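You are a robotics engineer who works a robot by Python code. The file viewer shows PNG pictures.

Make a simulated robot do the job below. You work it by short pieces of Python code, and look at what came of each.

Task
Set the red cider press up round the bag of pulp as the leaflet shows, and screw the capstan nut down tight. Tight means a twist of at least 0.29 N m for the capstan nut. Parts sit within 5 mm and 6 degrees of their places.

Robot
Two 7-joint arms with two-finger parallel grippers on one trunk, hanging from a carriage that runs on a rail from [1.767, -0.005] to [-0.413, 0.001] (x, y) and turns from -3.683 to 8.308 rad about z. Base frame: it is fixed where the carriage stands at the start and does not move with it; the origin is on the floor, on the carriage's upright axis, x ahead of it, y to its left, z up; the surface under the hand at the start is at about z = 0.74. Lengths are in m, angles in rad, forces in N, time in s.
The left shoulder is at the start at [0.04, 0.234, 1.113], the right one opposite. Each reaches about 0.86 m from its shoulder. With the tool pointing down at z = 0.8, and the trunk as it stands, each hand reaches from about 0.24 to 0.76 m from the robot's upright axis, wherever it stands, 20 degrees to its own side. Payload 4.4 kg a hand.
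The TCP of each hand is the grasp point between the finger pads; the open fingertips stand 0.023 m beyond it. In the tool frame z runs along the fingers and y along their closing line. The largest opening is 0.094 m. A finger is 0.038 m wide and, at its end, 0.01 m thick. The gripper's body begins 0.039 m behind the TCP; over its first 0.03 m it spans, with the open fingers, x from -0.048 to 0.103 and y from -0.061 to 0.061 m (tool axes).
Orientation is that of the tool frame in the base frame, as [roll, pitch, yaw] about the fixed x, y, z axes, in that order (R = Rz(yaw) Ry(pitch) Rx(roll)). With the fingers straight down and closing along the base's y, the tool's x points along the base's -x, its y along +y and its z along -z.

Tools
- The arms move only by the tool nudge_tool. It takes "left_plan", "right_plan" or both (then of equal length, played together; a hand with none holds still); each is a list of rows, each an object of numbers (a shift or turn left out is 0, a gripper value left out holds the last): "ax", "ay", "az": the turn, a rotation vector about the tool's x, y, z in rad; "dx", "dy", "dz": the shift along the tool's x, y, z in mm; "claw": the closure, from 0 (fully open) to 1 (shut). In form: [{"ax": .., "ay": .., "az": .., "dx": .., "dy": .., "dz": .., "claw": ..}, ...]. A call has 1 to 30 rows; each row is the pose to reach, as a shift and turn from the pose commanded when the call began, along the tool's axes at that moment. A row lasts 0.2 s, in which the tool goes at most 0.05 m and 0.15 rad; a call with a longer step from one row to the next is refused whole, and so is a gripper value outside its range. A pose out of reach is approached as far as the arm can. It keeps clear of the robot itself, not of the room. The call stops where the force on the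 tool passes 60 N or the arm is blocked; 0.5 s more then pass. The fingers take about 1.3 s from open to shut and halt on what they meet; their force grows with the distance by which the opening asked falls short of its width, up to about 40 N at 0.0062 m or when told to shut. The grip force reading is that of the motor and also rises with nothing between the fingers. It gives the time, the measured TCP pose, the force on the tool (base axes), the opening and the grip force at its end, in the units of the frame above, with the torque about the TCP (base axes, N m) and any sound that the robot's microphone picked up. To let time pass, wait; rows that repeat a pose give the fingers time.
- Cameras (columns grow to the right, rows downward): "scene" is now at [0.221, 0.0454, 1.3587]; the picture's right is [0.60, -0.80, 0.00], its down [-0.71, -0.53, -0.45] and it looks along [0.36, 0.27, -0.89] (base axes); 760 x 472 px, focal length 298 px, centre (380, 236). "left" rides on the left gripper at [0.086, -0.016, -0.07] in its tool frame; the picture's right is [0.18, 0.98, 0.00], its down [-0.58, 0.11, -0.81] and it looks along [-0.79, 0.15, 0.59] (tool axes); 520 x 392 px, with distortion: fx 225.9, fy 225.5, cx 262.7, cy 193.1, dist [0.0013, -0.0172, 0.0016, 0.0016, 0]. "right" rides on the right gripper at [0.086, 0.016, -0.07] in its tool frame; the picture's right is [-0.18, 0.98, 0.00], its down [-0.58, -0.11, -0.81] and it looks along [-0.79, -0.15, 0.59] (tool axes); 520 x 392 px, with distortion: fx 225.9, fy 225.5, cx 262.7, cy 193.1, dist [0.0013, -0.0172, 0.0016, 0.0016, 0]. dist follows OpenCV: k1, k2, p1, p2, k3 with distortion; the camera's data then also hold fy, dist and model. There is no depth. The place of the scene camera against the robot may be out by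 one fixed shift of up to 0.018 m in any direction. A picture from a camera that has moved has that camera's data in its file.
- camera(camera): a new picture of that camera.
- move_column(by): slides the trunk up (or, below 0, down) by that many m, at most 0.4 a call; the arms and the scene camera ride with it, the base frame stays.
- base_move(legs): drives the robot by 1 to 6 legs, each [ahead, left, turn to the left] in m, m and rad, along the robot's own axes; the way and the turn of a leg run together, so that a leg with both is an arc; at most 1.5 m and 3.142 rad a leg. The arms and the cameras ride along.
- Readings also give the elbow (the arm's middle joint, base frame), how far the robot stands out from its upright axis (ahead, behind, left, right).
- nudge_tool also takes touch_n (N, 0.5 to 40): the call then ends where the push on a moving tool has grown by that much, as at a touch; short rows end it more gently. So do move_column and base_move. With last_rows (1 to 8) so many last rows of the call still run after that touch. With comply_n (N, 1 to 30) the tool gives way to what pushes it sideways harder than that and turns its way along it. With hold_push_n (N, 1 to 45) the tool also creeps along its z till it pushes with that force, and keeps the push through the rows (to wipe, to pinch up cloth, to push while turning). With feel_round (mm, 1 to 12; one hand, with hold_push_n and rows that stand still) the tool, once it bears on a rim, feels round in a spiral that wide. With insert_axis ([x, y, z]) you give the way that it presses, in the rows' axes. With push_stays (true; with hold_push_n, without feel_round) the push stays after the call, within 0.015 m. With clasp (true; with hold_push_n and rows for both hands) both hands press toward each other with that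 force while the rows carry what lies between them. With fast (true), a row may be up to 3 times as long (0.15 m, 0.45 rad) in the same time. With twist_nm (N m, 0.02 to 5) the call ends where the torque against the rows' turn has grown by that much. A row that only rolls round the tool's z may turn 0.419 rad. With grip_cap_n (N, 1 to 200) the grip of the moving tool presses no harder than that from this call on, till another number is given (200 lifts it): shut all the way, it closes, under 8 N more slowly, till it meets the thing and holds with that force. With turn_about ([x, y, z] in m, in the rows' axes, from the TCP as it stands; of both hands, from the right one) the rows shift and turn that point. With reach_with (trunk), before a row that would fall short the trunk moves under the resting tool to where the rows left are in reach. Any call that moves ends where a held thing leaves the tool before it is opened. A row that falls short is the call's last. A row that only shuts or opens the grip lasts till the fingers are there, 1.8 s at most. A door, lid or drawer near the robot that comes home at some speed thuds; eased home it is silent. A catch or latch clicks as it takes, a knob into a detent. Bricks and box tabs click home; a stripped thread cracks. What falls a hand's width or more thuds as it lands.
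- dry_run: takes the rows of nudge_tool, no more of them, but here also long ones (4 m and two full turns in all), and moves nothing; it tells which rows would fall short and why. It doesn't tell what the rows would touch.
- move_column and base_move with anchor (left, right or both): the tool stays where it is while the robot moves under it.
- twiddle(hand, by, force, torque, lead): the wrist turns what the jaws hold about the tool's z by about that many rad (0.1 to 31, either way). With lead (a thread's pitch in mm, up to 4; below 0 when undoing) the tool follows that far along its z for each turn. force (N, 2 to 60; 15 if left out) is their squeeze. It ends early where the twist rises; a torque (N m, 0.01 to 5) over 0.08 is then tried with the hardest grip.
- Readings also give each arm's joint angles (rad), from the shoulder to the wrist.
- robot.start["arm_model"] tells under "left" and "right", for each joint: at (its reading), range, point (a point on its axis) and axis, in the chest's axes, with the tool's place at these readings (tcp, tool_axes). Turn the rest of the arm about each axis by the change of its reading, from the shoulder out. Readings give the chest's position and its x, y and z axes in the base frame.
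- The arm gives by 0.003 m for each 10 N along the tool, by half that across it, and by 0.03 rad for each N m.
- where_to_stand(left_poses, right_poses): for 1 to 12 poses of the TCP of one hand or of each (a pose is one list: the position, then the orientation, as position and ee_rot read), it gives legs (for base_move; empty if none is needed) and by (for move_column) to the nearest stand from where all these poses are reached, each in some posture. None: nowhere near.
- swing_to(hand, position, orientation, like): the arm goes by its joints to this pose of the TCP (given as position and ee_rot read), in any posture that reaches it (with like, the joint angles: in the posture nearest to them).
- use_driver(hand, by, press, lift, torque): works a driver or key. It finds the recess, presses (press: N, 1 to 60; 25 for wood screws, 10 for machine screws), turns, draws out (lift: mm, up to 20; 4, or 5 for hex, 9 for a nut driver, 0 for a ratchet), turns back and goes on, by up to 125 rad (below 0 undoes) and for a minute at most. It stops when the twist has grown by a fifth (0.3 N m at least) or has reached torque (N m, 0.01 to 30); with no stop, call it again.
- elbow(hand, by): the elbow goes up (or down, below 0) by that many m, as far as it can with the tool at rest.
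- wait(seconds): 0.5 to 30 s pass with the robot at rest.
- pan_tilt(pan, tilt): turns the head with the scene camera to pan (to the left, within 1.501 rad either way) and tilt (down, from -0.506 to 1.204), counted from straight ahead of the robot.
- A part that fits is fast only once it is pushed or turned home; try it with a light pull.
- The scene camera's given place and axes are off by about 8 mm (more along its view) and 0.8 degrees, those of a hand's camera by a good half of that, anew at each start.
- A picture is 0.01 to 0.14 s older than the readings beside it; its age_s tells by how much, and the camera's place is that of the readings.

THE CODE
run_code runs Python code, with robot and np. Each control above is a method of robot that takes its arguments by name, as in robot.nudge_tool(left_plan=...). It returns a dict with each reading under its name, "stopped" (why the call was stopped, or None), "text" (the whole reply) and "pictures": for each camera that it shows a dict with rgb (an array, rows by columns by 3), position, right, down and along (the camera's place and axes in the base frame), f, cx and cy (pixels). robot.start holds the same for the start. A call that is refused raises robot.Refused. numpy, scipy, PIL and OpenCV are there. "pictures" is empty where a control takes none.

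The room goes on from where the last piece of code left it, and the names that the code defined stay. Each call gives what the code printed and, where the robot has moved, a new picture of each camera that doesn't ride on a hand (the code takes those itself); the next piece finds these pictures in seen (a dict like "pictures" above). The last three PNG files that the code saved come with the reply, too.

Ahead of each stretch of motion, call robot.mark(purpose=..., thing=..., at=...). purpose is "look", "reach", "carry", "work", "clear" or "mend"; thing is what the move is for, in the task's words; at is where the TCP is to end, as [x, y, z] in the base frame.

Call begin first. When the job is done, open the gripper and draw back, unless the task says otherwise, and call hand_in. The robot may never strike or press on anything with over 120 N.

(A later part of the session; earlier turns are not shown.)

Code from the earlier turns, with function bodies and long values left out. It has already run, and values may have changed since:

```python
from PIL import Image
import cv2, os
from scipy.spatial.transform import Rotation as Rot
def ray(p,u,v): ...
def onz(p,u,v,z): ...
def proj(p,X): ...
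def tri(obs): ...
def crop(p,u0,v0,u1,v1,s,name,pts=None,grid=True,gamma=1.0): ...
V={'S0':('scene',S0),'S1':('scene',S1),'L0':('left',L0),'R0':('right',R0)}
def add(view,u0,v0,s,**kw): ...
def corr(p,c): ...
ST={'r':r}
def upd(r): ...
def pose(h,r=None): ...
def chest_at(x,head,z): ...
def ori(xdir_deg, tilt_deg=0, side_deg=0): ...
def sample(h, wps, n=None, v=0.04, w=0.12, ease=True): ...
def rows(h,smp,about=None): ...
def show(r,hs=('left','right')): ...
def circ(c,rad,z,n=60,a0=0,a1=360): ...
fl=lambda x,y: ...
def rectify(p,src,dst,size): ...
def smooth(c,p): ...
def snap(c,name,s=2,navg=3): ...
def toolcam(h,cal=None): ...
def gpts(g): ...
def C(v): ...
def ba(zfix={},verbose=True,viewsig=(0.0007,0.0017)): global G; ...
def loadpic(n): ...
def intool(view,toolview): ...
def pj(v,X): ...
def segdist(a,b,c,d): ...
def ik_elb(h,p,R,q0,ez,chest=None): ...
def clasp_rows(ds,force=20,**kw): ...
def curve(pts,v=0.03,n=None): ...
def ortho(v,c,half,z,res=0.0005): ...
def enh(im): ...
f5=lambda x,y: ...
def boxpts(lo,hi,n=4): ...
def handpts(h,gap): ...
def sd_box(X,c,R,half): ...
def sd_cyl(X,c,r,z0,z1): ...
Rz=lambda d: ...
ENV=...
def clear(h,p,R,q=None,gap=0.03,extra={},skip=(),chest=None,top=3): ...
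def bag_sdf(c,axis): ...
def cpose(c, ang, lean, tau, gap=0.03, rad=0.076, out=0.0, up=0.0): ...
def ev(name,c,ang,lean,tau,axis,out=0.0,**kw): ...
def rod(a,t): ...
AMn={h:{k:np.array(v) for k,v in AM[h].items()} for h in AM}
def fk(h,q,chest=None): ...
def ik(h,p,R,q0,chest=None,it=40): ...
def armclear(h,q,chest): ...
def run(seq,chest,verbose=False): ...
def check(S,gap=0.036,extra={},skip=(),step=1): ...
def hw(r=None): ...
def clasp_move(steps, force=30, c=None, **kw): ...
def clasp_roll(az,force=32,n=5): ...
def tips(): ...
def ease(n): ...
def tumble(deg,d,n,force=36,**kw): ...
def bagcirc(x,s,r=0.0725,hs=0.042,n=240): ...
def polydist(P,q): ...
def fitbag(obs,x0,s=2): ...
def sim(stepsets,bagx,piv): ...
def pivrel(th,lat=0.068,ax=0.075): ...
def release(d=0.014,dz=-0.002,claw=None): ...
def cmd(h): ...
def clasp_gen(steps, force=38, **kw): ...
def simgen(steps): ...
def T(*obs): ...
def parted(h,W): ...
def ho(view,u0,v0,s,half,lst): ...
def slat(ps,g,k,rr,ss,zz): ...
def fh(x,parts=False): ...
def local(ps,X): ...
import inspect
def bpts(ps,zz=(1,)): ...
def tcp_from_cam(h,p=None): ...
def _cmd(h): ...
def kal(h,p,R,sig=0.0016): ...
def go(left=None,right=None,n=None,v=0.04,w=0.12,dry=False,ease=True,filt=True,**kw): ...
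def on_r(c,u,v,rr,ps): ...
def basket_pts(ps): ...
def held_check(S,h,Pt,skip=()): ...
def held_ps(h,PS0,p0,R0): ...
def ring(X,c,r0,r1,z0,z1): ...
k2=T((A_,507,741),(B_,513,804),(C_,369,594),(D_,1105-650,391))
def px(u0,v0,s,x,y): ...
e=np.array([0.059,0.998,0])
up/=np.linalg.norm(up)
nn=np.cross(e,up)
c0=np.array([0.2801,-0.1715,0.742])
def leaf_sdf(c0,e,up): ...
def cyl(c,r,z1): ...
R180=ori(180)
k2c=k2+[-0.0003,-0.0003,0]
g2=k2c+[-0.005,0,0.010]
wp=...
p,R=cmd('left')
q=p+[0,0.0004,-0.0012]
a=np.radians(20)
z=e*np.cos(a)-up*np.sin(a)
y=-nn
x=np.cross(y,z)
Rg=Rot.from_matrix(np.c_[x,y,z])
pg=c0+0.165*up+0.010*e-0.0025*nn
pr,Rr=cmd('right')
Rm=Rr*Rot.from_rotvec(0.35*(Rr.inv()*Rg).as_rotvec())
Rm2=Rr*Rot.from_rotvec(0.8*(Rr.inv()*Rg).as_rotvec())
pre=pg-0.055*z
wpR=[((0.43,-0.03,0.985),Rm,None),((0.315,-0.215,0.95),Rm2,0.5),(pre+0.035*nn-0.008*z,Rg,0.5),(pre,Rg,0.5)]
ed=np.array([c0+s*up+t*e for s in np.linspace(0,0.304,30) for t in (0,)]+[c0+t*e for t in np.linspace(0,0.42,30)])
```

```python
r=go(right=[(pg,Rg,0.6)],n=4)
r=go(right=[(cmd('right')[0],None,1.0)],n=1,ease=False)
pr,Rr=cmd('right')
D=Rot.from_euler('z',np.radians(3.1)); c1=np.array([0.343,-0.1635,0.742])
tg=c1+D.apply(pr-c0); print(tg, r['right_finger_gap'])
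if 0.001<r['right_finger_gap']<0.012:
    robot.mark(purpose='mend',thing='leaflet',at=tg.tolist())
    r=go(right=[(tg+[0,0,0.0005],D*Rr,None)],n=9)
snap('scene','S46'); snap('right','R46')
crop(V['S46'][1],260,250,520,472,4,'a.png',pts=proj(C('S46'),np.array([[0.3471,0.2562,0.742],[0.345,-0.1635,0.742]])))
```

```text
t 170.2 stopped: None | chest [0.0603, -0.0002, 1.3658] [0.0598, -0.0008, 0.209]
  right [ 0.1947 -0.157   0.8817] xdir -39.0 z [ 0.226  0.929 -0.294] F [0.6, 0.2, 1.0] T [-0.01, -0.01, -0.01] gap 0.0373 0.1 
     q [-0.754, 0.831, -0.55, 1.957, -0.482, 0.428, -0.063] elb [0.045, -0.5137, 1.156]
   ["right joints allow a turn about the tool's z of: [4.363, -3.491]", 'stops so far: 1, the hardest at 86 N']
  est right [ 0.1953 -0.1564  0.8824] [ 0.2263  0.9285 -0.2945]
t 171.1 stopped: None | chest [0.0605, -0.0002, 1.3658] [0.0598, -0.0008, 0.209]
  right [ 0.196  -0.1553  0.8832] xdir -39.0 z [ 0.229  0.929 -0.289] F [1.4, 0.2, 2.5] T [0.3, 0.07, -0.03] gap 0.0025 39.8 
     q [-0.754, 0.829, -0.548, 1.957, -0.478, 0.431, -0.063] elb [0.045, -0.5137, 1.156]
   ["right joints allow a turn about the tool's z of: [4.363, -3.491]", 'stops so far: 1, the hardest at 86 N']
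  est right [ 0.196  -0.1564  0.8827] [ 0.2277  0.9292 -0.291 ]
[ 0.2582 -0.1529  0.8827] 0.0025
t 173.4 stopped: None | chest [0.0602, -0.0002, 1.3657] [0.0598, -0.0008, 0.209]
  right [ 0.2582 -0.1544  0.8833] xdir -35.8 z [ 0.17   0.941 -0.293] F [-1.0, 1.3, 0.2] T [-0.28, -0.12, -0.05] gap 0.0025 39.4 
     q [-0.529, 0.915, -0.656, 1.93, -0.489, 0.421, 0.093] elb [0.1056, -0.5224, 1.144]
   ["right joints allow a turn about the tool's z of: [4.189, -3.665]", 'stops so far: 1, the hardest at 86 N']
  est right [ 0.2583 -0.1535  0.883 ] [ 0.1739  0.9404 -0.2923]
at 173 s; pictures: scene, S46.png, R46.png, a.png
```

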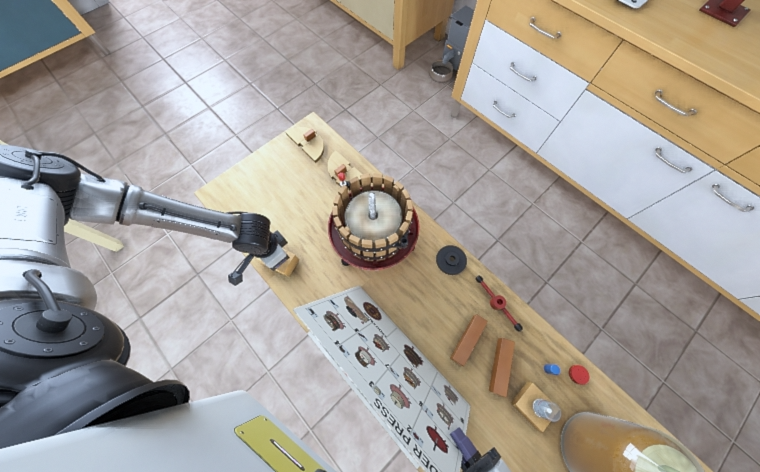

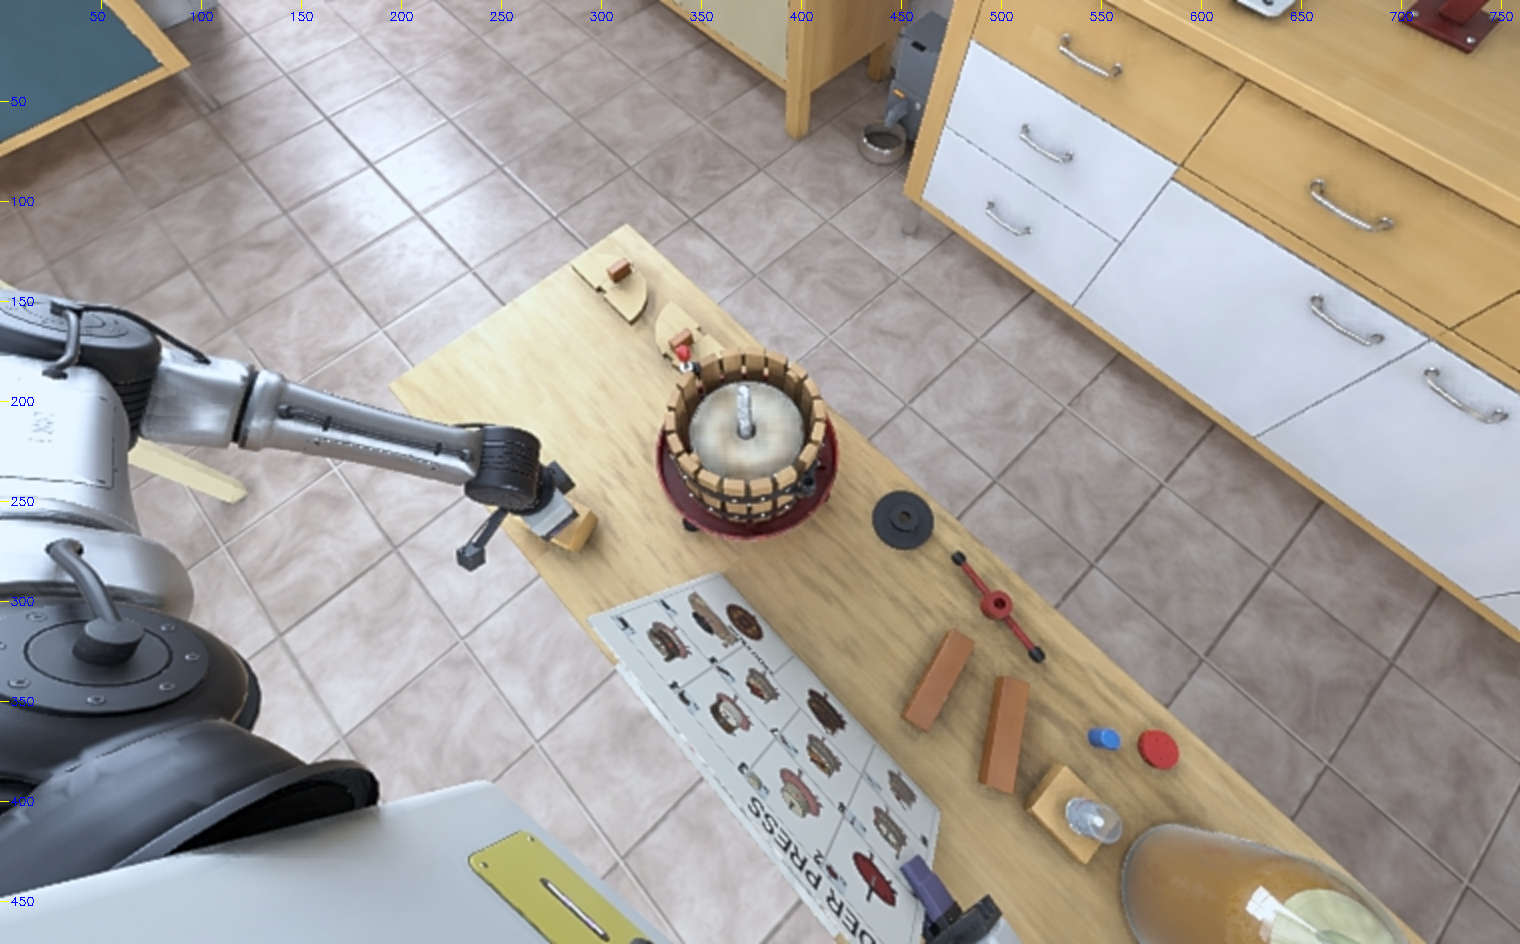

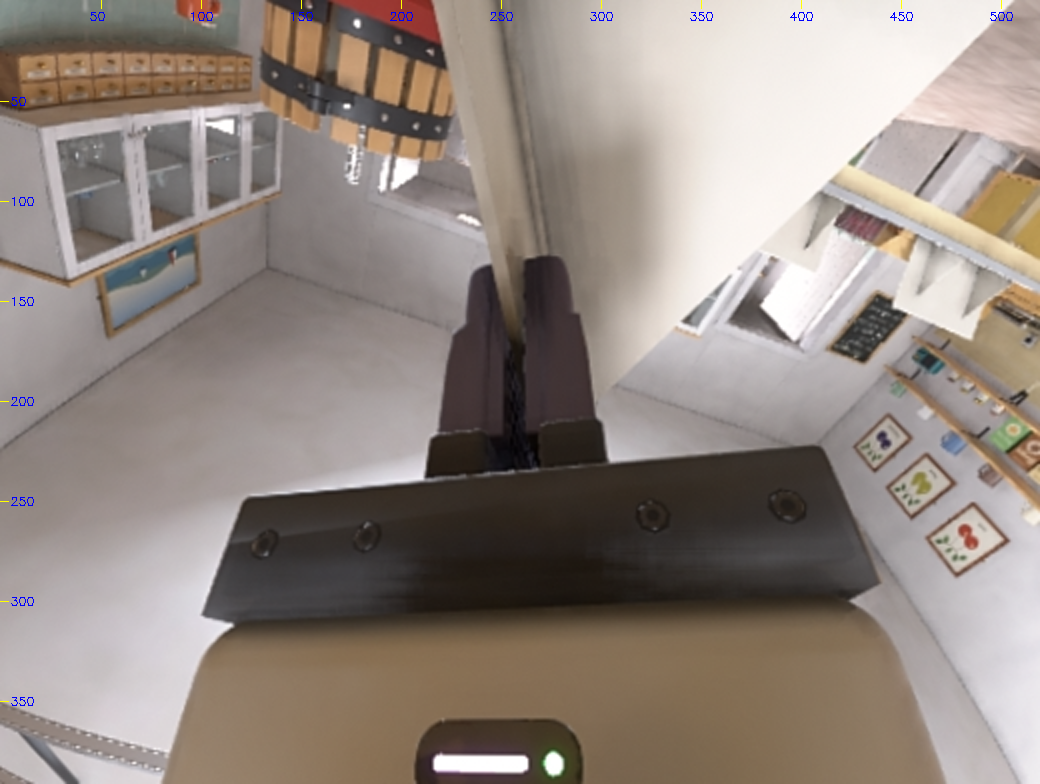

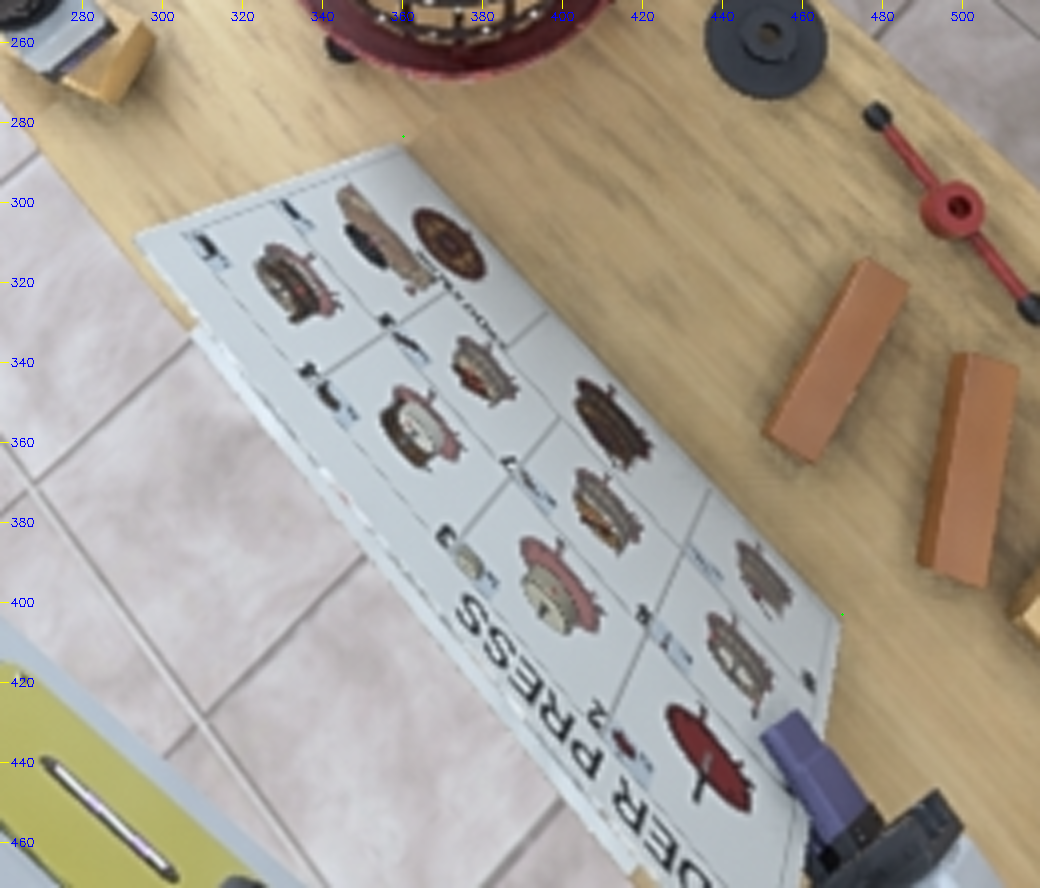

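```python
c0=np.array([0.342,-0.1635,0.742]); e=D.apply(e); up=D.apply(up); nn=np.cross(e,up); ENV['leaf']=leaf_sdf(c0,e,up)
crop(V['S30'][1],275,110,385,200,10,'a.png',gamma=1.6)
crop(V['L35'][1],280,0,440,180,6,'b.png',gamma=1.3)
crop(V['L36'][1],300,0,500,200,5,'c.png',gamma=1.3)
print(list(V.keys())); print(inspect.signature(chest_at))
```

```text
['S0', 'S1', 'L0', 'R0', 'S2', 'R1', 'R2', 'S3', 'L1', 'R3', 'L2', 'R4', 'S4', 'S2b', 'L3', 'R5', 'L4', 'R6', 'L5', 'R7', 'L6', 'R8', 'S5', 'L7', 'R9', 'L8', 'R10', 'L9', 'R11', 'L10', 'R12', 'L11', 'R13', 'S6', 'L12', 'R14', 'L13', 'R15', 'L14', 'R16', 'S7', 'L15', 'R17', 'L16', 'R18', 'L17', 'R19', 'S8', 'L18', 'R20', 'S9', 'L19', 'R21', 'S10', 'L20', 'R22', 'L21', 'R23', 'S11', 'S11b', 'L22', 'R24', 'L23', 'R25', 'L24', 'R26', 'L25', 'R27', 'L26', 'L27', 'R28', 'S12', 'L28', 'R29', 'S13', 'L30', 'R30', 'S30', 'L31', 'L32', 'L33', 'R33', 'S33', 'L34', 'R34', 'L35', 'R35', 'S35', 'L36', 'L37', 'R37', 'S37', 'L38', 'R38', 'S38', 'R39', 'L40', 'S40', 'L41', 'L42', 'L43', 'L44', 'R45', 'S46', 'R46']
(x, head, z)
at 173 s; pictures: a.png, b.png, c.png
```

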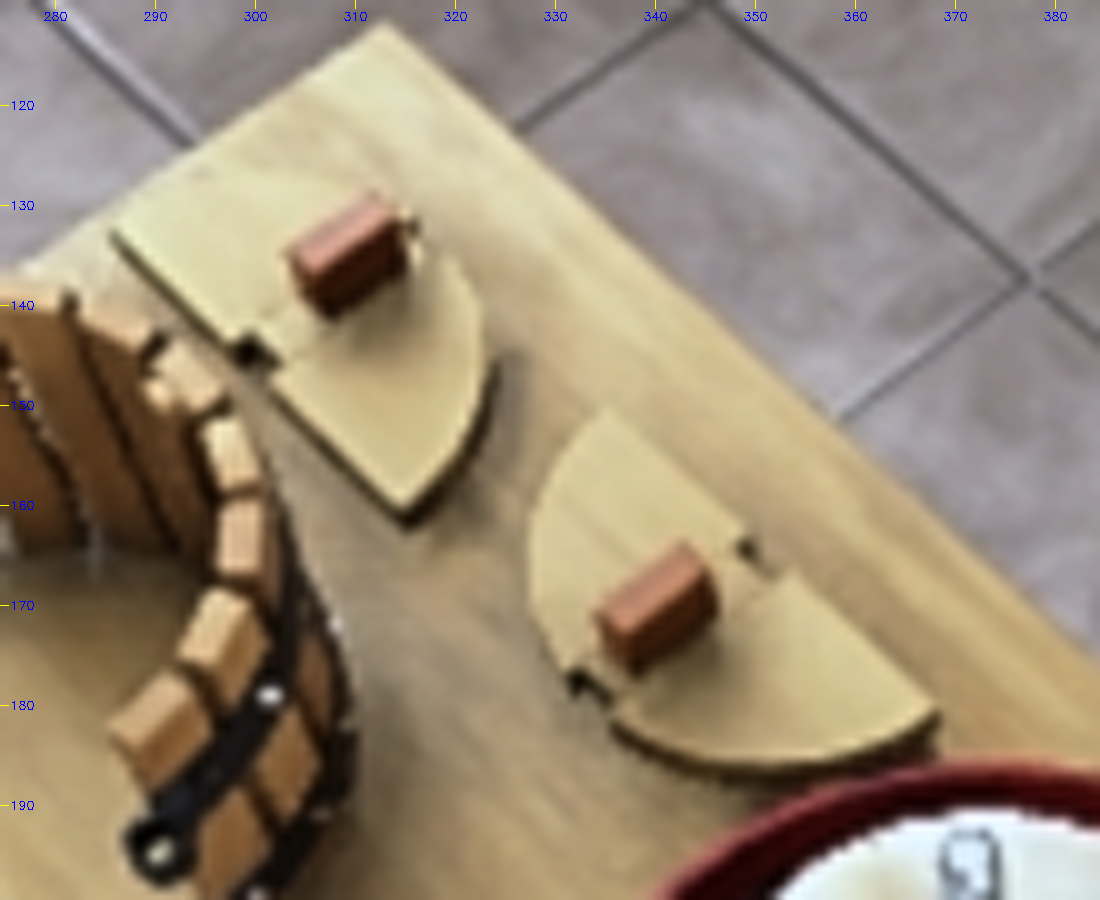

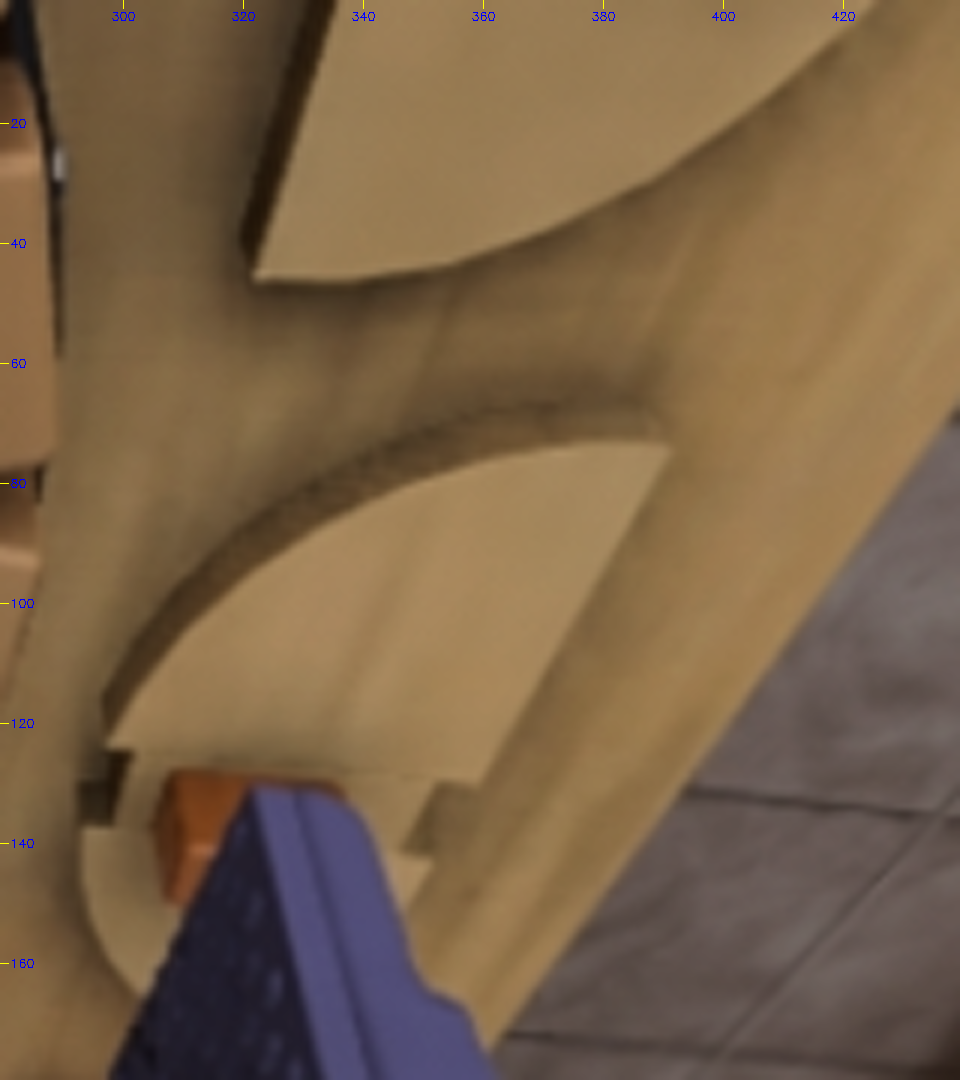

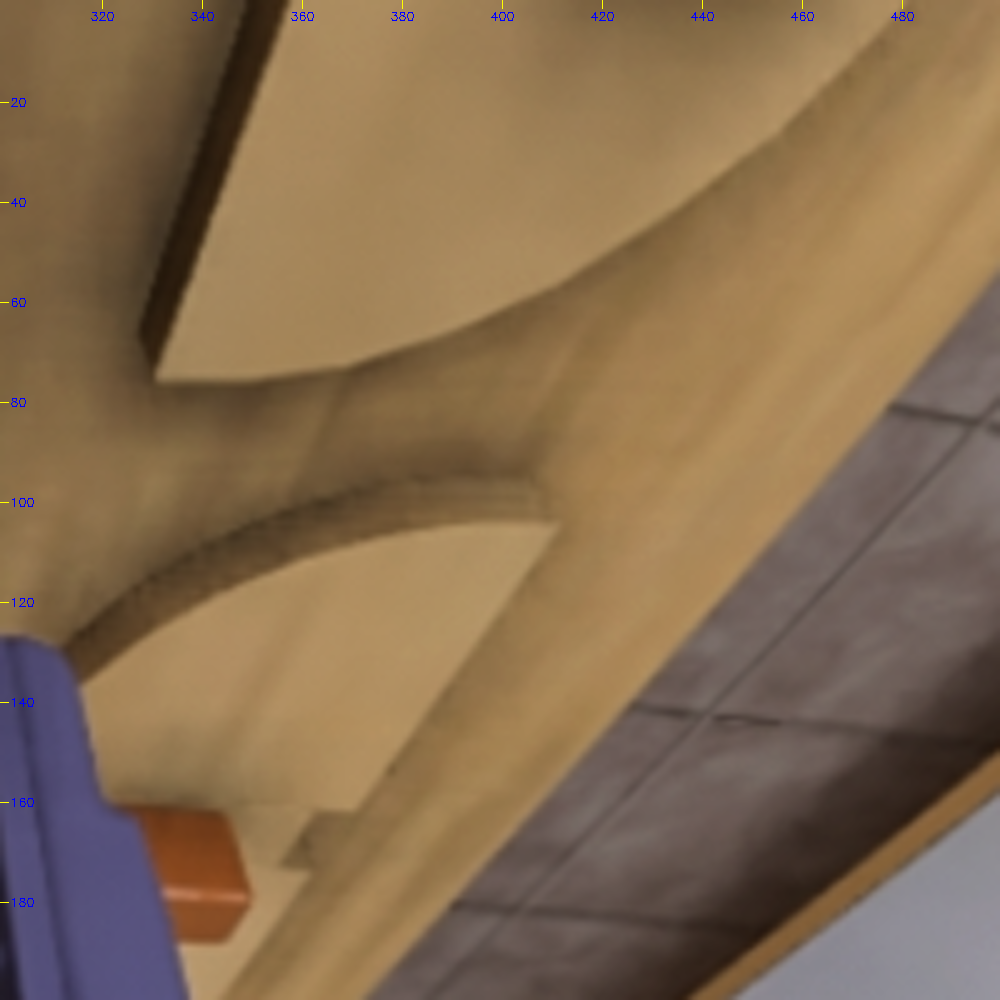

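```python
A_=('S30',275,110,10);B_=('L35',280,0,6);C_=('L36',300,0,5)
print('plate1 +y corner'); p1a=T((A_,610,403),(B_,671,446),(C_,561,523))
print('plate2 -y corner'); p2b=T((A_,403,512),(B_,254,278),(C_,156,379))
print('plate1 centre notch corners'); T((B_,483,783),(C_,358,812),(A_,755,528)); T((B_,433,858),(C_,311,872),(A_,790,570))
print('handle1 top +y+x corner'); T((C_,252,897),(A_,686,542)); print('top -y+x'); T((C_,226,942),(A_,706,562))
print('handle1 top -x +y'); T((B_,167,853),(A_,598,612));
zt=0.752
for nm,v,x,y in (('p1 -y corner',A_,938,708),('p1 +y',B_,671,446),('p1 notch out +y',B_,106,748),('p1 notch in +y',B_,134,750),('p1 notch in -y',B_,113,826),('p1 notch out -y',B_,81,826),('cn out+y',B_,483,783),('cn in+y',B_,437,783),('cn in -y',B_,400,856),('cn out -y',B_,433,858),('h base -x+y',B_,170,771),('h base +x+y',C_,226,812),('p2 +y corner',A_,113,228),('p2 -y',B_,254,278),('p2 edge',B_,337,0),('p2 edge',C_,290,0)):
    print(nm,onz(C(v[0]),*px(*v[1:],x,y),zt))
for nm,x,y in (('a',289,257),('b',374,192),('c',394,213),('d',312,278)): print('h2',nm,onz(C('S30'),*px(275,110,10,x,y),0.774))
for nm,x,y in (('a',597,613),('b',686,542),('c',706,562),('d',618,637)): print('h1',nm,onz(C('S30'),*px(275,110,10,x,y),0.774))
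```

```text
plate1 +y corner
[0.5968 0.6626 0.7537] [[-0.1, 0.1], [0.4, 0.3], [-0.1, -0.3]]
plate2 -y corner
[0.5165 0.6779 0.7521] [[-0.2, 0.1], [0.5, 0.8], [0.2, -0.6]]
plate1 centre notch corners
[0.5984 0.5888 0.7538] [[0.3, 0.7], [0.8, -0.5], [-0.2, 0.3]]
[0.5964 0.5679 0.7543] [[0.2, 0.5], [0.1, -0.4], [-0.1, 0.1]]
handle1 top +y+x corner
[0.5683 0.5847 0.7799] [[0.8, 0.2], [-0.1, 0.2]]
top -y+x
[0.5669 0.5724 0.783 ] [[0.7, 0.2], [-0.1, 0.2]]
handle1 top -x +y
[0.528  0.5835 0.7801] [[1.9, 0.6], [-0.5, 0.5]]
p1 -y corner [0.5977 0.4949 0.752 ]
p1 +y [0.5973 0.6622 0.752 ]
p1 notch out +y [0.5147 0.5873 0.752 ]
p1 notch in +y [0.5207 0.5875 0.752 ]
p1 notch in -y [0.5215 0.5669 0.752 ]
p1 notch out -y [0.5143 0.566  0.752 ]
cn out+y [0.5986 0.5886 0.752 ]
cn in+y [0.5886 0.5873 0.752 ]
cn in -y [0.5893 0.5665 0.752 ]
cn out -y [0.5971 0.5669 0.752 ]
h base -x+y [0.5299 0.5832 0.752 ]
h base +x+y [0.5688 0.5826 0.752 ]
p2 +y corner [0.518  0.8439 0.752 ]
p2 -y [0.5158 0.6784 0.752 ]
p2 edge [0.5156 0.7144 0.752 ]
p2 edge [0.5163 0.7268 0.752 ]
h2 a [0.5481 0.7721 0.774 ]
h2 b [0.5871 0.774  0.774 ]
h2 c [0.5864 0.762  0.774 ]
h2 d [0.5483 0.7596 0.774 ]
h1 a [0.5321 0.5877 0.774 ]
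h1 b [0.5714 0.5887 0.774 ]
h1 c [0.5711 0.5782 0.774 ]
h1 d [0.5311 0.5759 0.774 ]
at 173 s; pictures: none, as the robot has not moved
```

```python
def rect(v,o,ev,uv,a0,a1,b0,b1,res):
    p=C(v); A=np.arange(a0,a1,res); B=np.arange(b1,b0,-res); AA,BB=np.meshgrid(A,B)
    X=o+AA[...,None]*ev+BB[...,None]*uv
    q=proj(p,X.reshape(-1,3)).reshape(*AA.shape,2).astype(np.float32)
    return cv2.remap(p['rgb'],q[...,0],q[...,1],cv2.INTER_CUBIC)
o0=np.array([0.345,-0.1635,0.742]); e0=np.array([0.005,1,0]); u0=np.array([-0.503,0.0025,0.864])
pt=o0+0.36*e0+0.05*u0
for v in list(V)[:40]:
    c=C(v); d=pt-c['position']; dist=np.linalg.norm(d); q=proj(c,pt[None])[0]
    n_=np.cross(e0,u0)
    if d@c['along']>0 and 0<q[0]<V[v][1]['rgb'].shape[1] and 0<q[1]<V[v][1]['rgb'].shape[0]:
        print(v,np.round(q),'mm/px %.2f'%(1000*(d@c['along'])/c['f']),'cos %.2f'%(-d@n_/dist))
```

```text
S0 [350. 289.] mm/px 1.98 cos 0.33
S1 [262. 313.] mm/px 1.85 cos 0.33
S2 [283. 319.] mm/px 2.22 cos 0.36
R2 [93. 39.] mm/px 0.84 cos 0.79
S3 [345. 312.] mm/px 2.25 cos 0.50
R3 [188.  84.] mm/px 1.19 cos 0.98
L2 [92. 28.] mm/px 1.33 cos 0.49
R4 [288. 152.] mm/px 1.53 cos 0.71
S4 [345. 312.] mm/px 2.25 cos 0.50
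S2b [283. 319.] mm/px 2.23 cos 0.36
L3 [57. 41.] mm/px 0.59 cos 0.86
R5 [383. 178.] mm/px 1.27 cos 0.46
L4 [  4. 104.] mm/px 0.46 cos 0.89
R6 [403. 227.] mm/px 1.10 cos 0.43
L5 [53. 52.] mm/px 0.56 cos 0.88
R7 [390. 195.] mm/px 1.21 cos 0.48
L6 [170.  97.] mm/px 1.86 cos 0.64
S5 [345. 312.] mm/px 2.25 cos 0.50
R9 [275. 202.] mm/px 1.80 cos 0.35
R10 [312. 228.] mm/px 1.61 cos 0.29
R11 [294. 198.] mm/px 1.72 cos 0.41
R12 [356. 216.] mm/px 1.58 cos 0.37
R13 [346. 222.] mm/px 1.60 cos 0.38
S6 [367. 302.] mm/px 2.72 cos 0.43
L12 [ 66. 115.] mm/px 0.41 cos 0.99
R14 [424. 228.] mm/px 1.43 cos 0.56
L13 [24. 84.] mm/px 0.46 cos 0.90
R15 [365. 237.] mm/px 1.35 cos 0.40
L14 [23. 85.] mm/px 0.47 cos 0.90
R16 [369. 230.] mm/px 1.37 cos 0.39
at 173 s; pictures: none, as the robot has not moved
```

```python
ims=[rect(v,o0,e0,u0,0.315,0.42,0.0,0.095,0.00018) for v in ('L3','L5','L12','L13')]
im=np.vstack([np.hstack(ims[:2]),np.hstack(ims[2:])])
Image.fromarray((255*(im/255.)**0.65).astype(np.uint8)).save('a.png')
ims=[rect(v,o0,e0,u0,0.0,0.42,0.0,0.304,0.0003) for v in ('R2',)]
Image.fromarray((255*(ims[0]/255.)**0.8).astype(np.uint8)).save('b.png')
```

```text
at 173 s; pictures: a.png, b.png
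```

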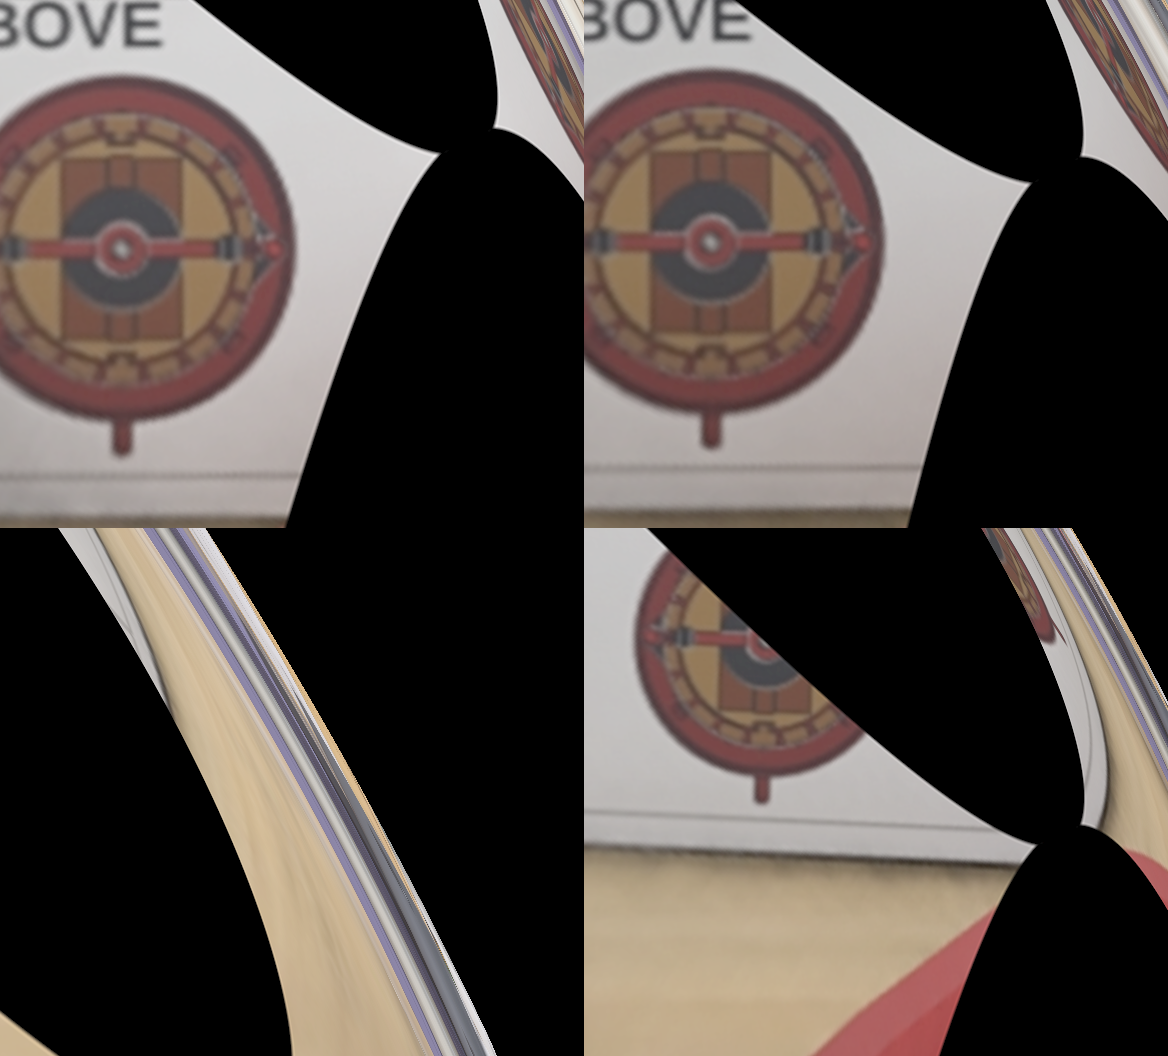

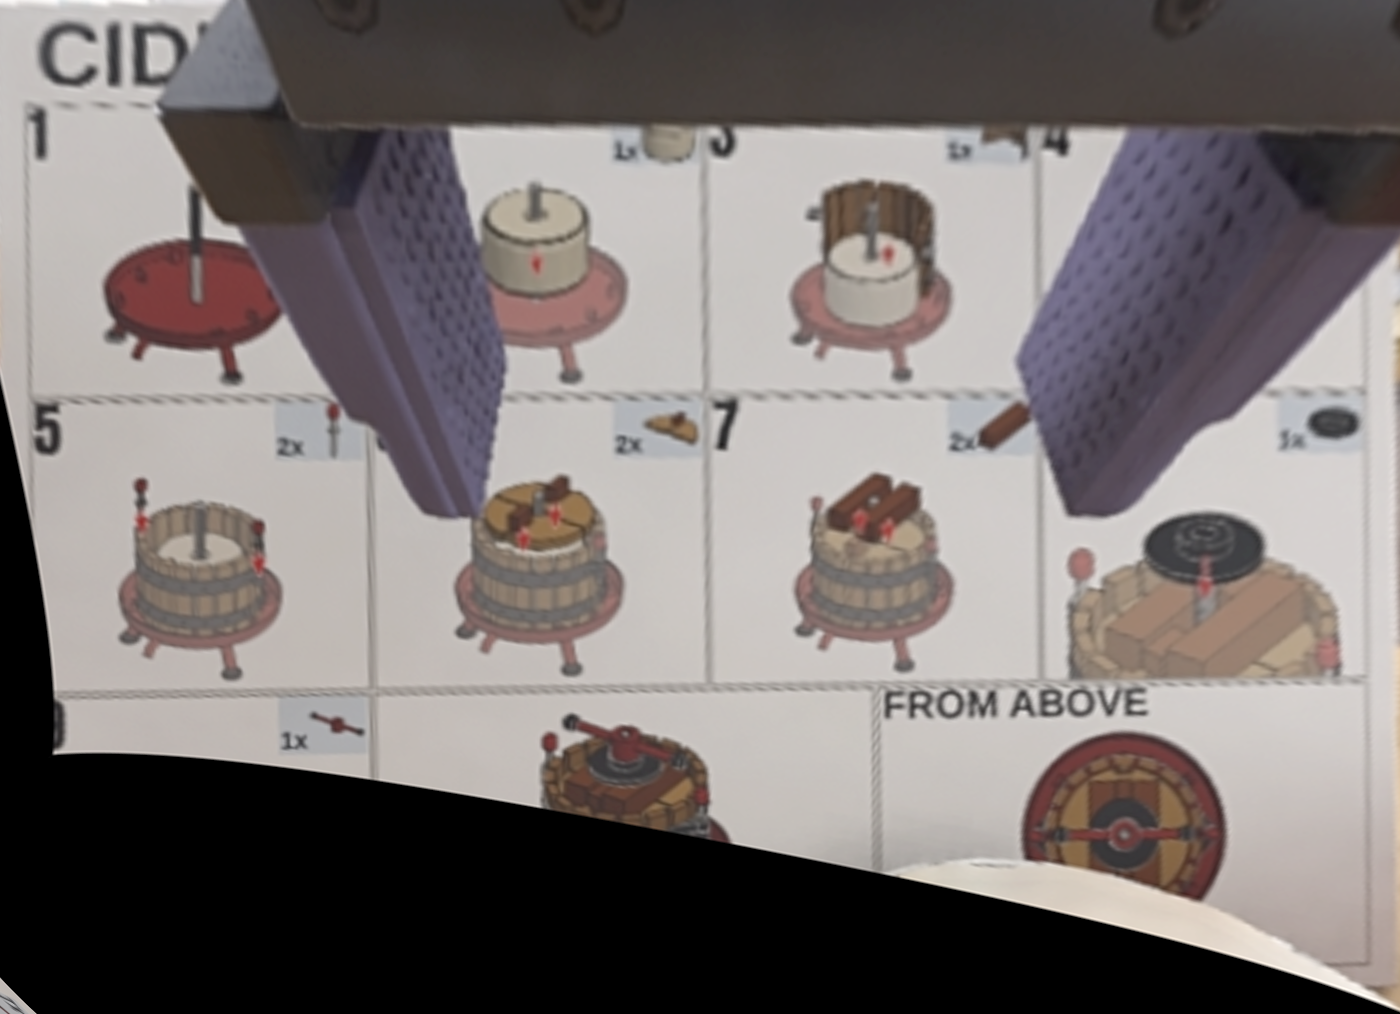

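```python
def lst(p,R): return [*map(float,p),*map(float,R.as_euler('xyz'))]
LP=[((0.5705,0.7605,0.787),ori(0)),((0.422,0.3387,0.953),ori(180)),((0.422,0.3387,1.05),ori(180)),((0.5435,0.578,0.787),ori(180)),((0.53,0.3387,0.953),ori(0)),((0.53,0.3387,1.05),ori(0))]
RP=[((0.4154,-0.064,0.785),ori(192)),((0.434,-0.179,0.785),ori(208)),((0.436,0.367,0.97),ori(180)),((0.5935,0.125,0.77),ori(180)),((0.589,-0.0475,0.775),ori(-100)),((0.476,0.339,1.05),ori(-90))]
print(robot.where_to_stand(left_poses=[lst(*a) for a in LP])['text'])
print(robot.where_to_stand(left_poses=[lst(*a) for a in LP],right_poses=[lst(*a) for a in RP])['text'])
ch=chest_at(0.06,0.209,1.366)
print(np.round(fk('left',np.array(ST['r']['left_joint angles']),ch)[2],3))
```

```text
legs: [[0.7028, -0.1484, 0.0]]
by: -0.4
legs: None
by: None
[[0.066 0.166 1.366]
 [0.05  0.238 1.366]
 [0.041 0.345 1.333]
 [0.035 0.588 1.232]
 [0.096 0.562 1.145]
 [0.218 0.452 0.997]
 [0.218 0.452 0.942]]
at 173 s; pictures: scene
```

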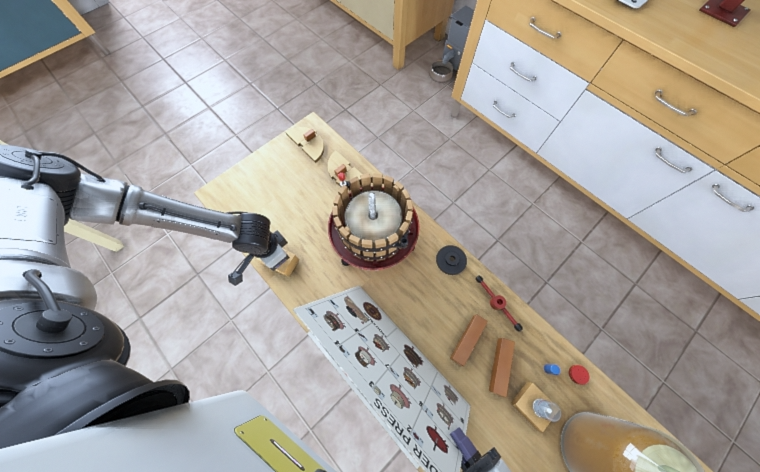

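```python
def best_ik(h,p,R,ch,seeds=None,q7free=False):
    lo,hi=AMn[h]['range'].T; best=None
    for s in seeds:
        for q7 in (-2,0,2):
            q,e1,e2=ik(h,np.array(p),R,np.r_[s,q7],ch,it=60)
            if e1>1 or e2>0.01: continue
            m=min((q-lo).min(),(hi-q).min())
            if best is None or m>best[0]: best=(m,q)
    return best
SL=[[0.9,0.9,-1.3,1.4,1.2,-1.3],[0.5,1.2,-1.5,1.9,0.9,-0.9]]
for x,hd,z in ((0.20,0.209,1.26),(0.22,0.209,1.28),(0.25,0.209,1.30),(0.28,0.209,1.32),(0.3,0.209,1.34),(0.34,0.209,1.366),(0.18,0.209,1.22)):
    ch=chest_at(x,hd,z); out=[]
    for p,R in LP:
        b=best_ik('left',p,R,ch,SL); out.append(None if b is None else (round(b[0],2),np.round(b[1],1).tolist(),np.round(fk('left',b[1],ch)[2][3],2).tolist()))
    print(x,hd,z); [print('   ',o) for o in out]
```

```text
0.2 0.209 1.26
    None
    (np.float64(0.04), [0.9, 1.3, -1.4, 2.5, 1.1, -1.4, 1.0], [0.24, 0.6, 1.18])
    None
    (np.float64(1.03), [0.9, 1.1, -1.5, 1.4, 1.3, -1.0, 0.1], [0.27, 0.58, 1.14])
    (np.float64(0.34), [1.0, 1.0, -1.3, 2.2, 1.2, -1.5, -2.2], [0.31, 0.58, 1.15])
    (np.float64(0.25), [1.3, 1.1, -1.4, 2.3, 1.4, -1.6, -2.2], [0.32, 0.59, 1.21])
0.22 0.209 1.28
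    None
    (np.float64(0.02), [0.9, 1.3, -1.5, 2.5, 1.0, -1.4, 1.1], [0.24, 0.6, 1.19])
    None
    (np.float64(1.06), [0.8, 1.1, -1.5, 1.4, 1.3, -0.9, 0.1], [0.28, 0.58, 1.15])
    (np.float64(0.31), [1.1, 1.1, -1.6, 2.2, 1.2, -1.4, -2.2], [0.33, 0.58, 1.19])
    (np.float64(0.2), [1.2, 1.1, -1.4, 2.3, 1.4, -1.6, -2.2], [0.32, 0.59, 1.22])
0.25 0.209 1.3
    None
    None
    None
    (np.float64(1.09), [0.6, 1.1, -1.3, 1.4, 1.3, -0.9, 0.1], [0.29, 0.58, 1.15])
    (np.float64(0.25), [0.9, 1.1, -1.4, 2.3, 1.0, -1.4, -2.2], [0.32, 0.58, 1.18])
    (np.float64(0.13), [1.2, 1.2, -1.5, 2.4, 1.3, -1.5, -2.1], [0.33, 0.6, 1.24])
0.28 0.209 1.32
    None
    None
    None
    (np.float64(1.09), [0.6, 1.1, -1.3, 1.4, 1.2, -0.9, 0.1], [0.3, 0.58, 1.17])
    (np.float64(0.21), [0.8, 1.1, -1.4, 2.3, 1.0, -1.4, -2.2], [0.33, 0.59, 1.2])
    (np.float64(0.06), [1.1, 1.2, -1.5, 2.5, 1.2, -1.5, -2.1], [0.34, 0.6, 1.25])
0.3 0.209 1.34
    None
    (np.float64(0.0), [0.3, 1.3, -1.2, 2.5, 0.6, -1.3, 1.1], [0.26, 0.6, 1.23])
    None
    (np.float64(1.11), [0.4, 1.1, -1.1, 1.4, 1.2, -0.9, 0.1], [0.3, 0.57, 1.17])
    (np.float64(0.21), [0.8, 1.2, -1.5, 2.3, 0.9, -1.3, -2.1], [0.34, 0.59, 1.21])
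    (np.float64(0.03), [1.1, 1.3, -1.5, 2.5, 1.1, -1.4, -2.1], [0.35, 0.6, 1.27])
0.34 0.209 1.366
    None
    (np.float64(0.02), [0.5, 1.4, -1.7, 2.5, 0.4, -1.2, 1.2], [0.31, 0.6, 1.27])
    None
    (np.float64(1.13), [0.3, 1.1, -1.1, 1.4, 1.2, -0.8, 0.1], [0.33, 0.57, 1.19])
    (np.float64(0.18), [0.9, 1.2, -1.8, 2.3, 0.8, -1.2, -2.0], [0.38, 0.59, 1.26])
    None
0.18 0.209 1.22
    None
    (np.float64(0.03), [1.0, 1.2, -1.4, 2.5, 1.2, -1.5, 1.0], [0.23, 0.6, 1.15])
    None
    (np.float64(0.93), [0.9, 1.1, -1.5, 1.4, 1.4, -1.1, 0.1], [0.26, 0.59, 1.11])
    (np.float64(0.36), [1.2, 1.0, -1.5, 2.2, 1.3, -1.5, -2.2], [0.31, 0.58, 1.15])
    (np.float64(0.31), [1.3, 1.0, -1.3, 2.2, 1.5, -1.7, -2.2], [0.31, 0.58, 1.18])
at 173 s; pictures: none, as the robot has not moved
```

```python
pr,Rr=cmd('right'); zt_=Rr.apply([0,0,1])
park=np.array([0.405,-0.03,1.04]); Rp=ori(192)
robot.mark(purpose='clear',thing='leaflet',at=park.tolist())
r=go(right=[(pr,None,0.55)],n=1,ease=False)
pr,Rr=cmd('right')
dR=(Rr.inv()*Rp).as_rotvec(); print(np.linalg.norm(dR))
wpR=[(pr-0.05*zt_,None,None),(pr-0.07*zt_+[0.06,0,0.03],Rr*Rot.from_rotvec(0.15*dR),None),((0.385,-0.15,1.0),Rr*Rot.from_rotvec(0.6*dR),None),(park,Rp,0.4)]
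S=go(right=wpR,dry=True,v=0.035,w=0.13); check({'right':sample('right',wpR,60)},gap=0.05)
```

```text
t 174.5 stopped: None | chest [0.0603, -0.0002, 1.3657] [0.0598, -0.0008, 0.209]
  right [ 0.2582 -0.1544  0.8833] xdir -35.8 z [ 0.17   0.941 -0.293] F [0.6, -0.5, -0.2] T [0.0, 0.0, -0.02] gap 0.0419 0.0 
     q [-0.529, 0.915, -0.656, 1.93, -0.489, 0.421, 0.093] elb [0.1056, -0.5224, 1.144]
   ["right joints allow a turn about the tool's z of: [4.189, -3.665]", 'stops so far: 1, the hardest at 86 N']
  est right [ 0.2584 -0.1537  0.8829] [ 0.1726  0.9404 -0.2929]
2.045221125969229
20 every row is in reach
right min [(0.019, 'fing', 'leaf', 6), (0.024, 'rail', 'leaf', 0), (0.028, 'hold', 'leaf', 0), (0.032, 'box', 'leaf', 0), (0.062, 'elbow', 'demi', 56)] limit margin 0.00 err 0.1 q [ 0.56  0.49 -1.01  2.25  0.82 -2.01  1.32] elb [ 0.3693 -0.3328  1.0838]
at 175 s; pictures: scene
```

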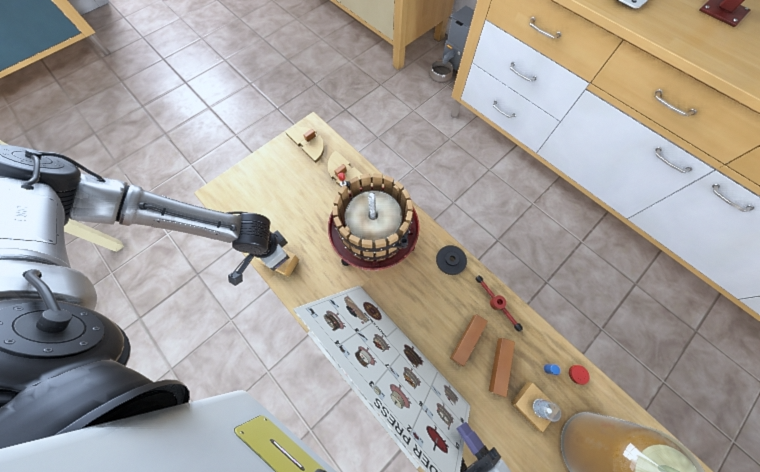

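```python
park=np.array([0.41,-0.04,0.965])
wpR=[(pr-0.05*zt_,None,None),(pr-0.07*zt_+[0.06,0,0.02],Rr*Rot.from_rotvec(0.15*dR),None),((0.385,-0.15,0.95),Rr*Rot.from_rotvec(0.6*dR),None),(park,Rp,0.4)]
S=go(right=wpR,dry=True,v=0.035,w=0.13); check({'right':sample('right',wpR,60)},gap=0.05,skip=('leaf',));check({'right':sample('right',wpR,60)[15:]},gap=0.05)
```

```text
20 every row is in reach
right min [(0.055, 'cam', 'table', 0), (0.073, 'camarm', 'table', 0), (0.078, 'fing', 'airlock', 23), (0.083, 'elbow', 'demi2', 25), (0.088, 'body', 'demi', 16)] limit margin 0.03 err 0.1 q [ 0.22  0.38 -0.77  2.12  0.47 -1.98  0.94] elb [ 0.2699 -0.3168  1.0236]
right min [(0.049, 'fing', 'leaf', 0), (0.055, 'cam', 'leaf', 27), (0.069, 'hold', 'leaf', 0), (0.071, 'rail', 'leaf', 0), (0.073, 'body', 'leaf', 16)] limit margin 0.04 err 0.0 q [ 0.23  0.39 -0.78  2.12  0.48 -1.97  0.96] elb [ 0.274  -0.3197  1.0259]
at 175 s; pictures: scene
```

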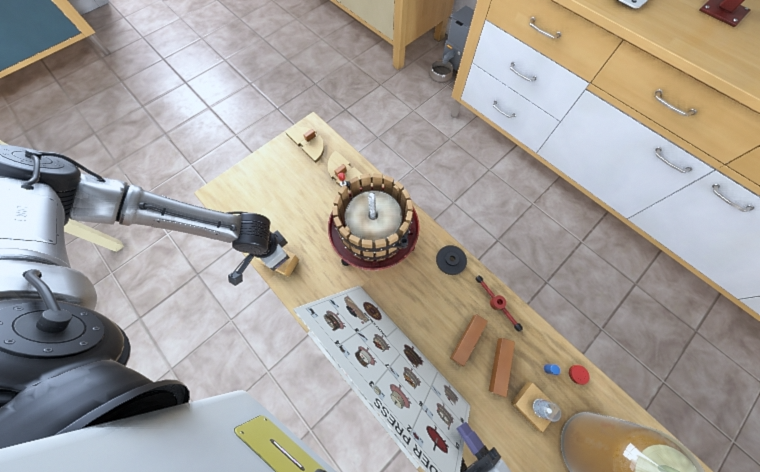

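```python
park=np.array([0.41,-0.03,1.0])
w0=[(pr-0.05*zt_,None,None),(pr-0.075*zt_+[0.04,0,0.02],None,None)]
q=np.array(ST['r']['right_joint angles'])
for s in sample('right',w0,10): q,_,_=ik('right',s[0],s[1],q)
print(q)
for seed in ([0.6,1.0,-1.5,2.1,0.7,-1.1,1.0],[0.9,0.9,-1.8,2.1,0.9,-1.1,1.0],[1.1,0.9,-1.9,2.1,1.0,-1.1,1.0]):
    qt,e1,e2=ik('right',park,Rp,np.array(seed)); res=[]
    for a in np.linspace(0,1,30):
        qq=q+a*(qt-q); t,Rt,pts,_=fk('right',qq)
        res+=[c+(round(a,2),) for c in clear('right',t,Rot.from_matrix(Rt),qq,gap=0.042,top=2)]
    print(np.round(qt,2),e1,np.round(pts[3],3),sorted(res)[:4])
    for x,zc in ((0.06,1.366),(0.2,1.366),(0.34,1.366),(0.34,1.28),(0.27,1.28),(0.2,1.28),(0.11,1.28)):
        ch=chest_at(x,0.209,zc); t,Rt,pts,_=fk('right',qt,ch); print('   ',x,zc,clear('right',t,Rot.from_matrix(Rt),qt,gap=0.042,chest=ch,top=2))
```

```text
[-0.6954  1.0873 -0.4319  1.9849 -0.3468  0.5383  0.0722]
[ 0.79  0.6  -1.37  2.17  0.9  -1.69  1.46] 0.0014505259084026257 [ 0.417 -0.356  1.142] [(0.032, 'cam', 'leaf', np.float64(0.41)), (0.033, 'fing', 'leaf', np.float64(0.03)), (0.035, 'fing', 'leaf', np.float64(0.0)), (0.036, 'cam', 'leaf', np.float64(0.38))]
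    0.06 1.366 [(0.061, 'elbow', 'demi'), (0.081, 'upper', 'demi')]
    0.2 1.366 [(0.062, 'elbow', 'demi'), (0.082, 'upper', 'demi')]
    0.34 1.366 [(0.153, 'elbow', 'demi'), (0.169, 'upper', 'demi')]
    0.34 1.28 [(0.093, 'elbow', 'demi'), (0.113, 'upper', 'demi')]
    0.27 1.28 [(0.047, 'elbow', 'demi'), (0.067, 'upper', 'demi')]
    0.2 1.28 [(0.013, 'elbow', 'demi'), (0.033, 'upper', 'demi')]
    0.11 1.28 [(-0.009, 'elbow', 'demi'), (0.011, 'upper', 'demi')]
[ 1.02  0.62 -1.63  2.17  0.99 -1.52  1.58] 0.000214904570394967 [ 0.456 -0.352  1.195] [(0.028, 'cam', 'leaf', np.float64(0.38)), (0.029, 'cam', 'leaf', np.float64(0.34)), (0.032, 'cam', 'leaf', np.float64(0.41)), (0.032, 'fing', 'leaf', np.float64(0.03))]
    0.06 1.366 [(0.1, 'elbow', 'demi'), (0.12, 'upper', 'demi')]
    0.2 1.366 [(0.123, 'elbow', 'demi'), (0.143, 'upper', 'demi')]
    0.34 1.366 [(0.211, 'fing', 'nut'), (0.214, 'elbow', 'demi')]
    0.34 1.28 [(0.129, 'fing', 'nut'), (0.153, 'fing', 'table')]
    0.27 1.28 [(0.111, 'elbow', 'demi'), (0.119, 'fing', 'nut')]
    0.2 1.28 [(0.063, 'elbow', 'demi'), (0.083, 'upper', 'demi')]
    0.11 1.28 [(0.025, 'elbow', 'demi'), (0.045, 'upper', 'demi')]
[ 1.13  0.6  -1.76  2.17  1.02 -1.43  1.64] 0.0010607947934204139 [ 0.472 -0.345  1.222] [(0.024, 'cam', 'leaf', np.float64(0.34)), (0.028, 'cam', 'leaf', np.float64(0.38)), (0.029, 'cam', 'leaf', np.float64(0.31)), (0.032, 'cam', 'leaf', np.float64(0.41))]
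    0.06 1.366 [(0.122, 'cam', 'leaf'), (0.126, 'elbow', 'demi')]
    0.2 1.366 [(0.155, 'elbow', 'demi'), (0.175, 'upper', 'demi')]
    0.34 1.366 [(0.211, 'fing', 'nut'), (0.239, 'fing', 'table')]
    0.34 1.28 [(0.129, 'fing', 'nut'), (0.153, 'fing', 'table')]
    0.27 1.28 [(0.119, 'fing', 'nut'), (0.143, 'elbow', 'demi')]
    0.2 1.28 [(0.093, 'elbow', 'demi'), (0.111, 'upper', 'demi')]
    0.11 1.28 [(0.053, 'elbow', 'demi'), (0.073, 'upper', 'demi')]
at 175 s; pictures: none, as the robot has not moved
```

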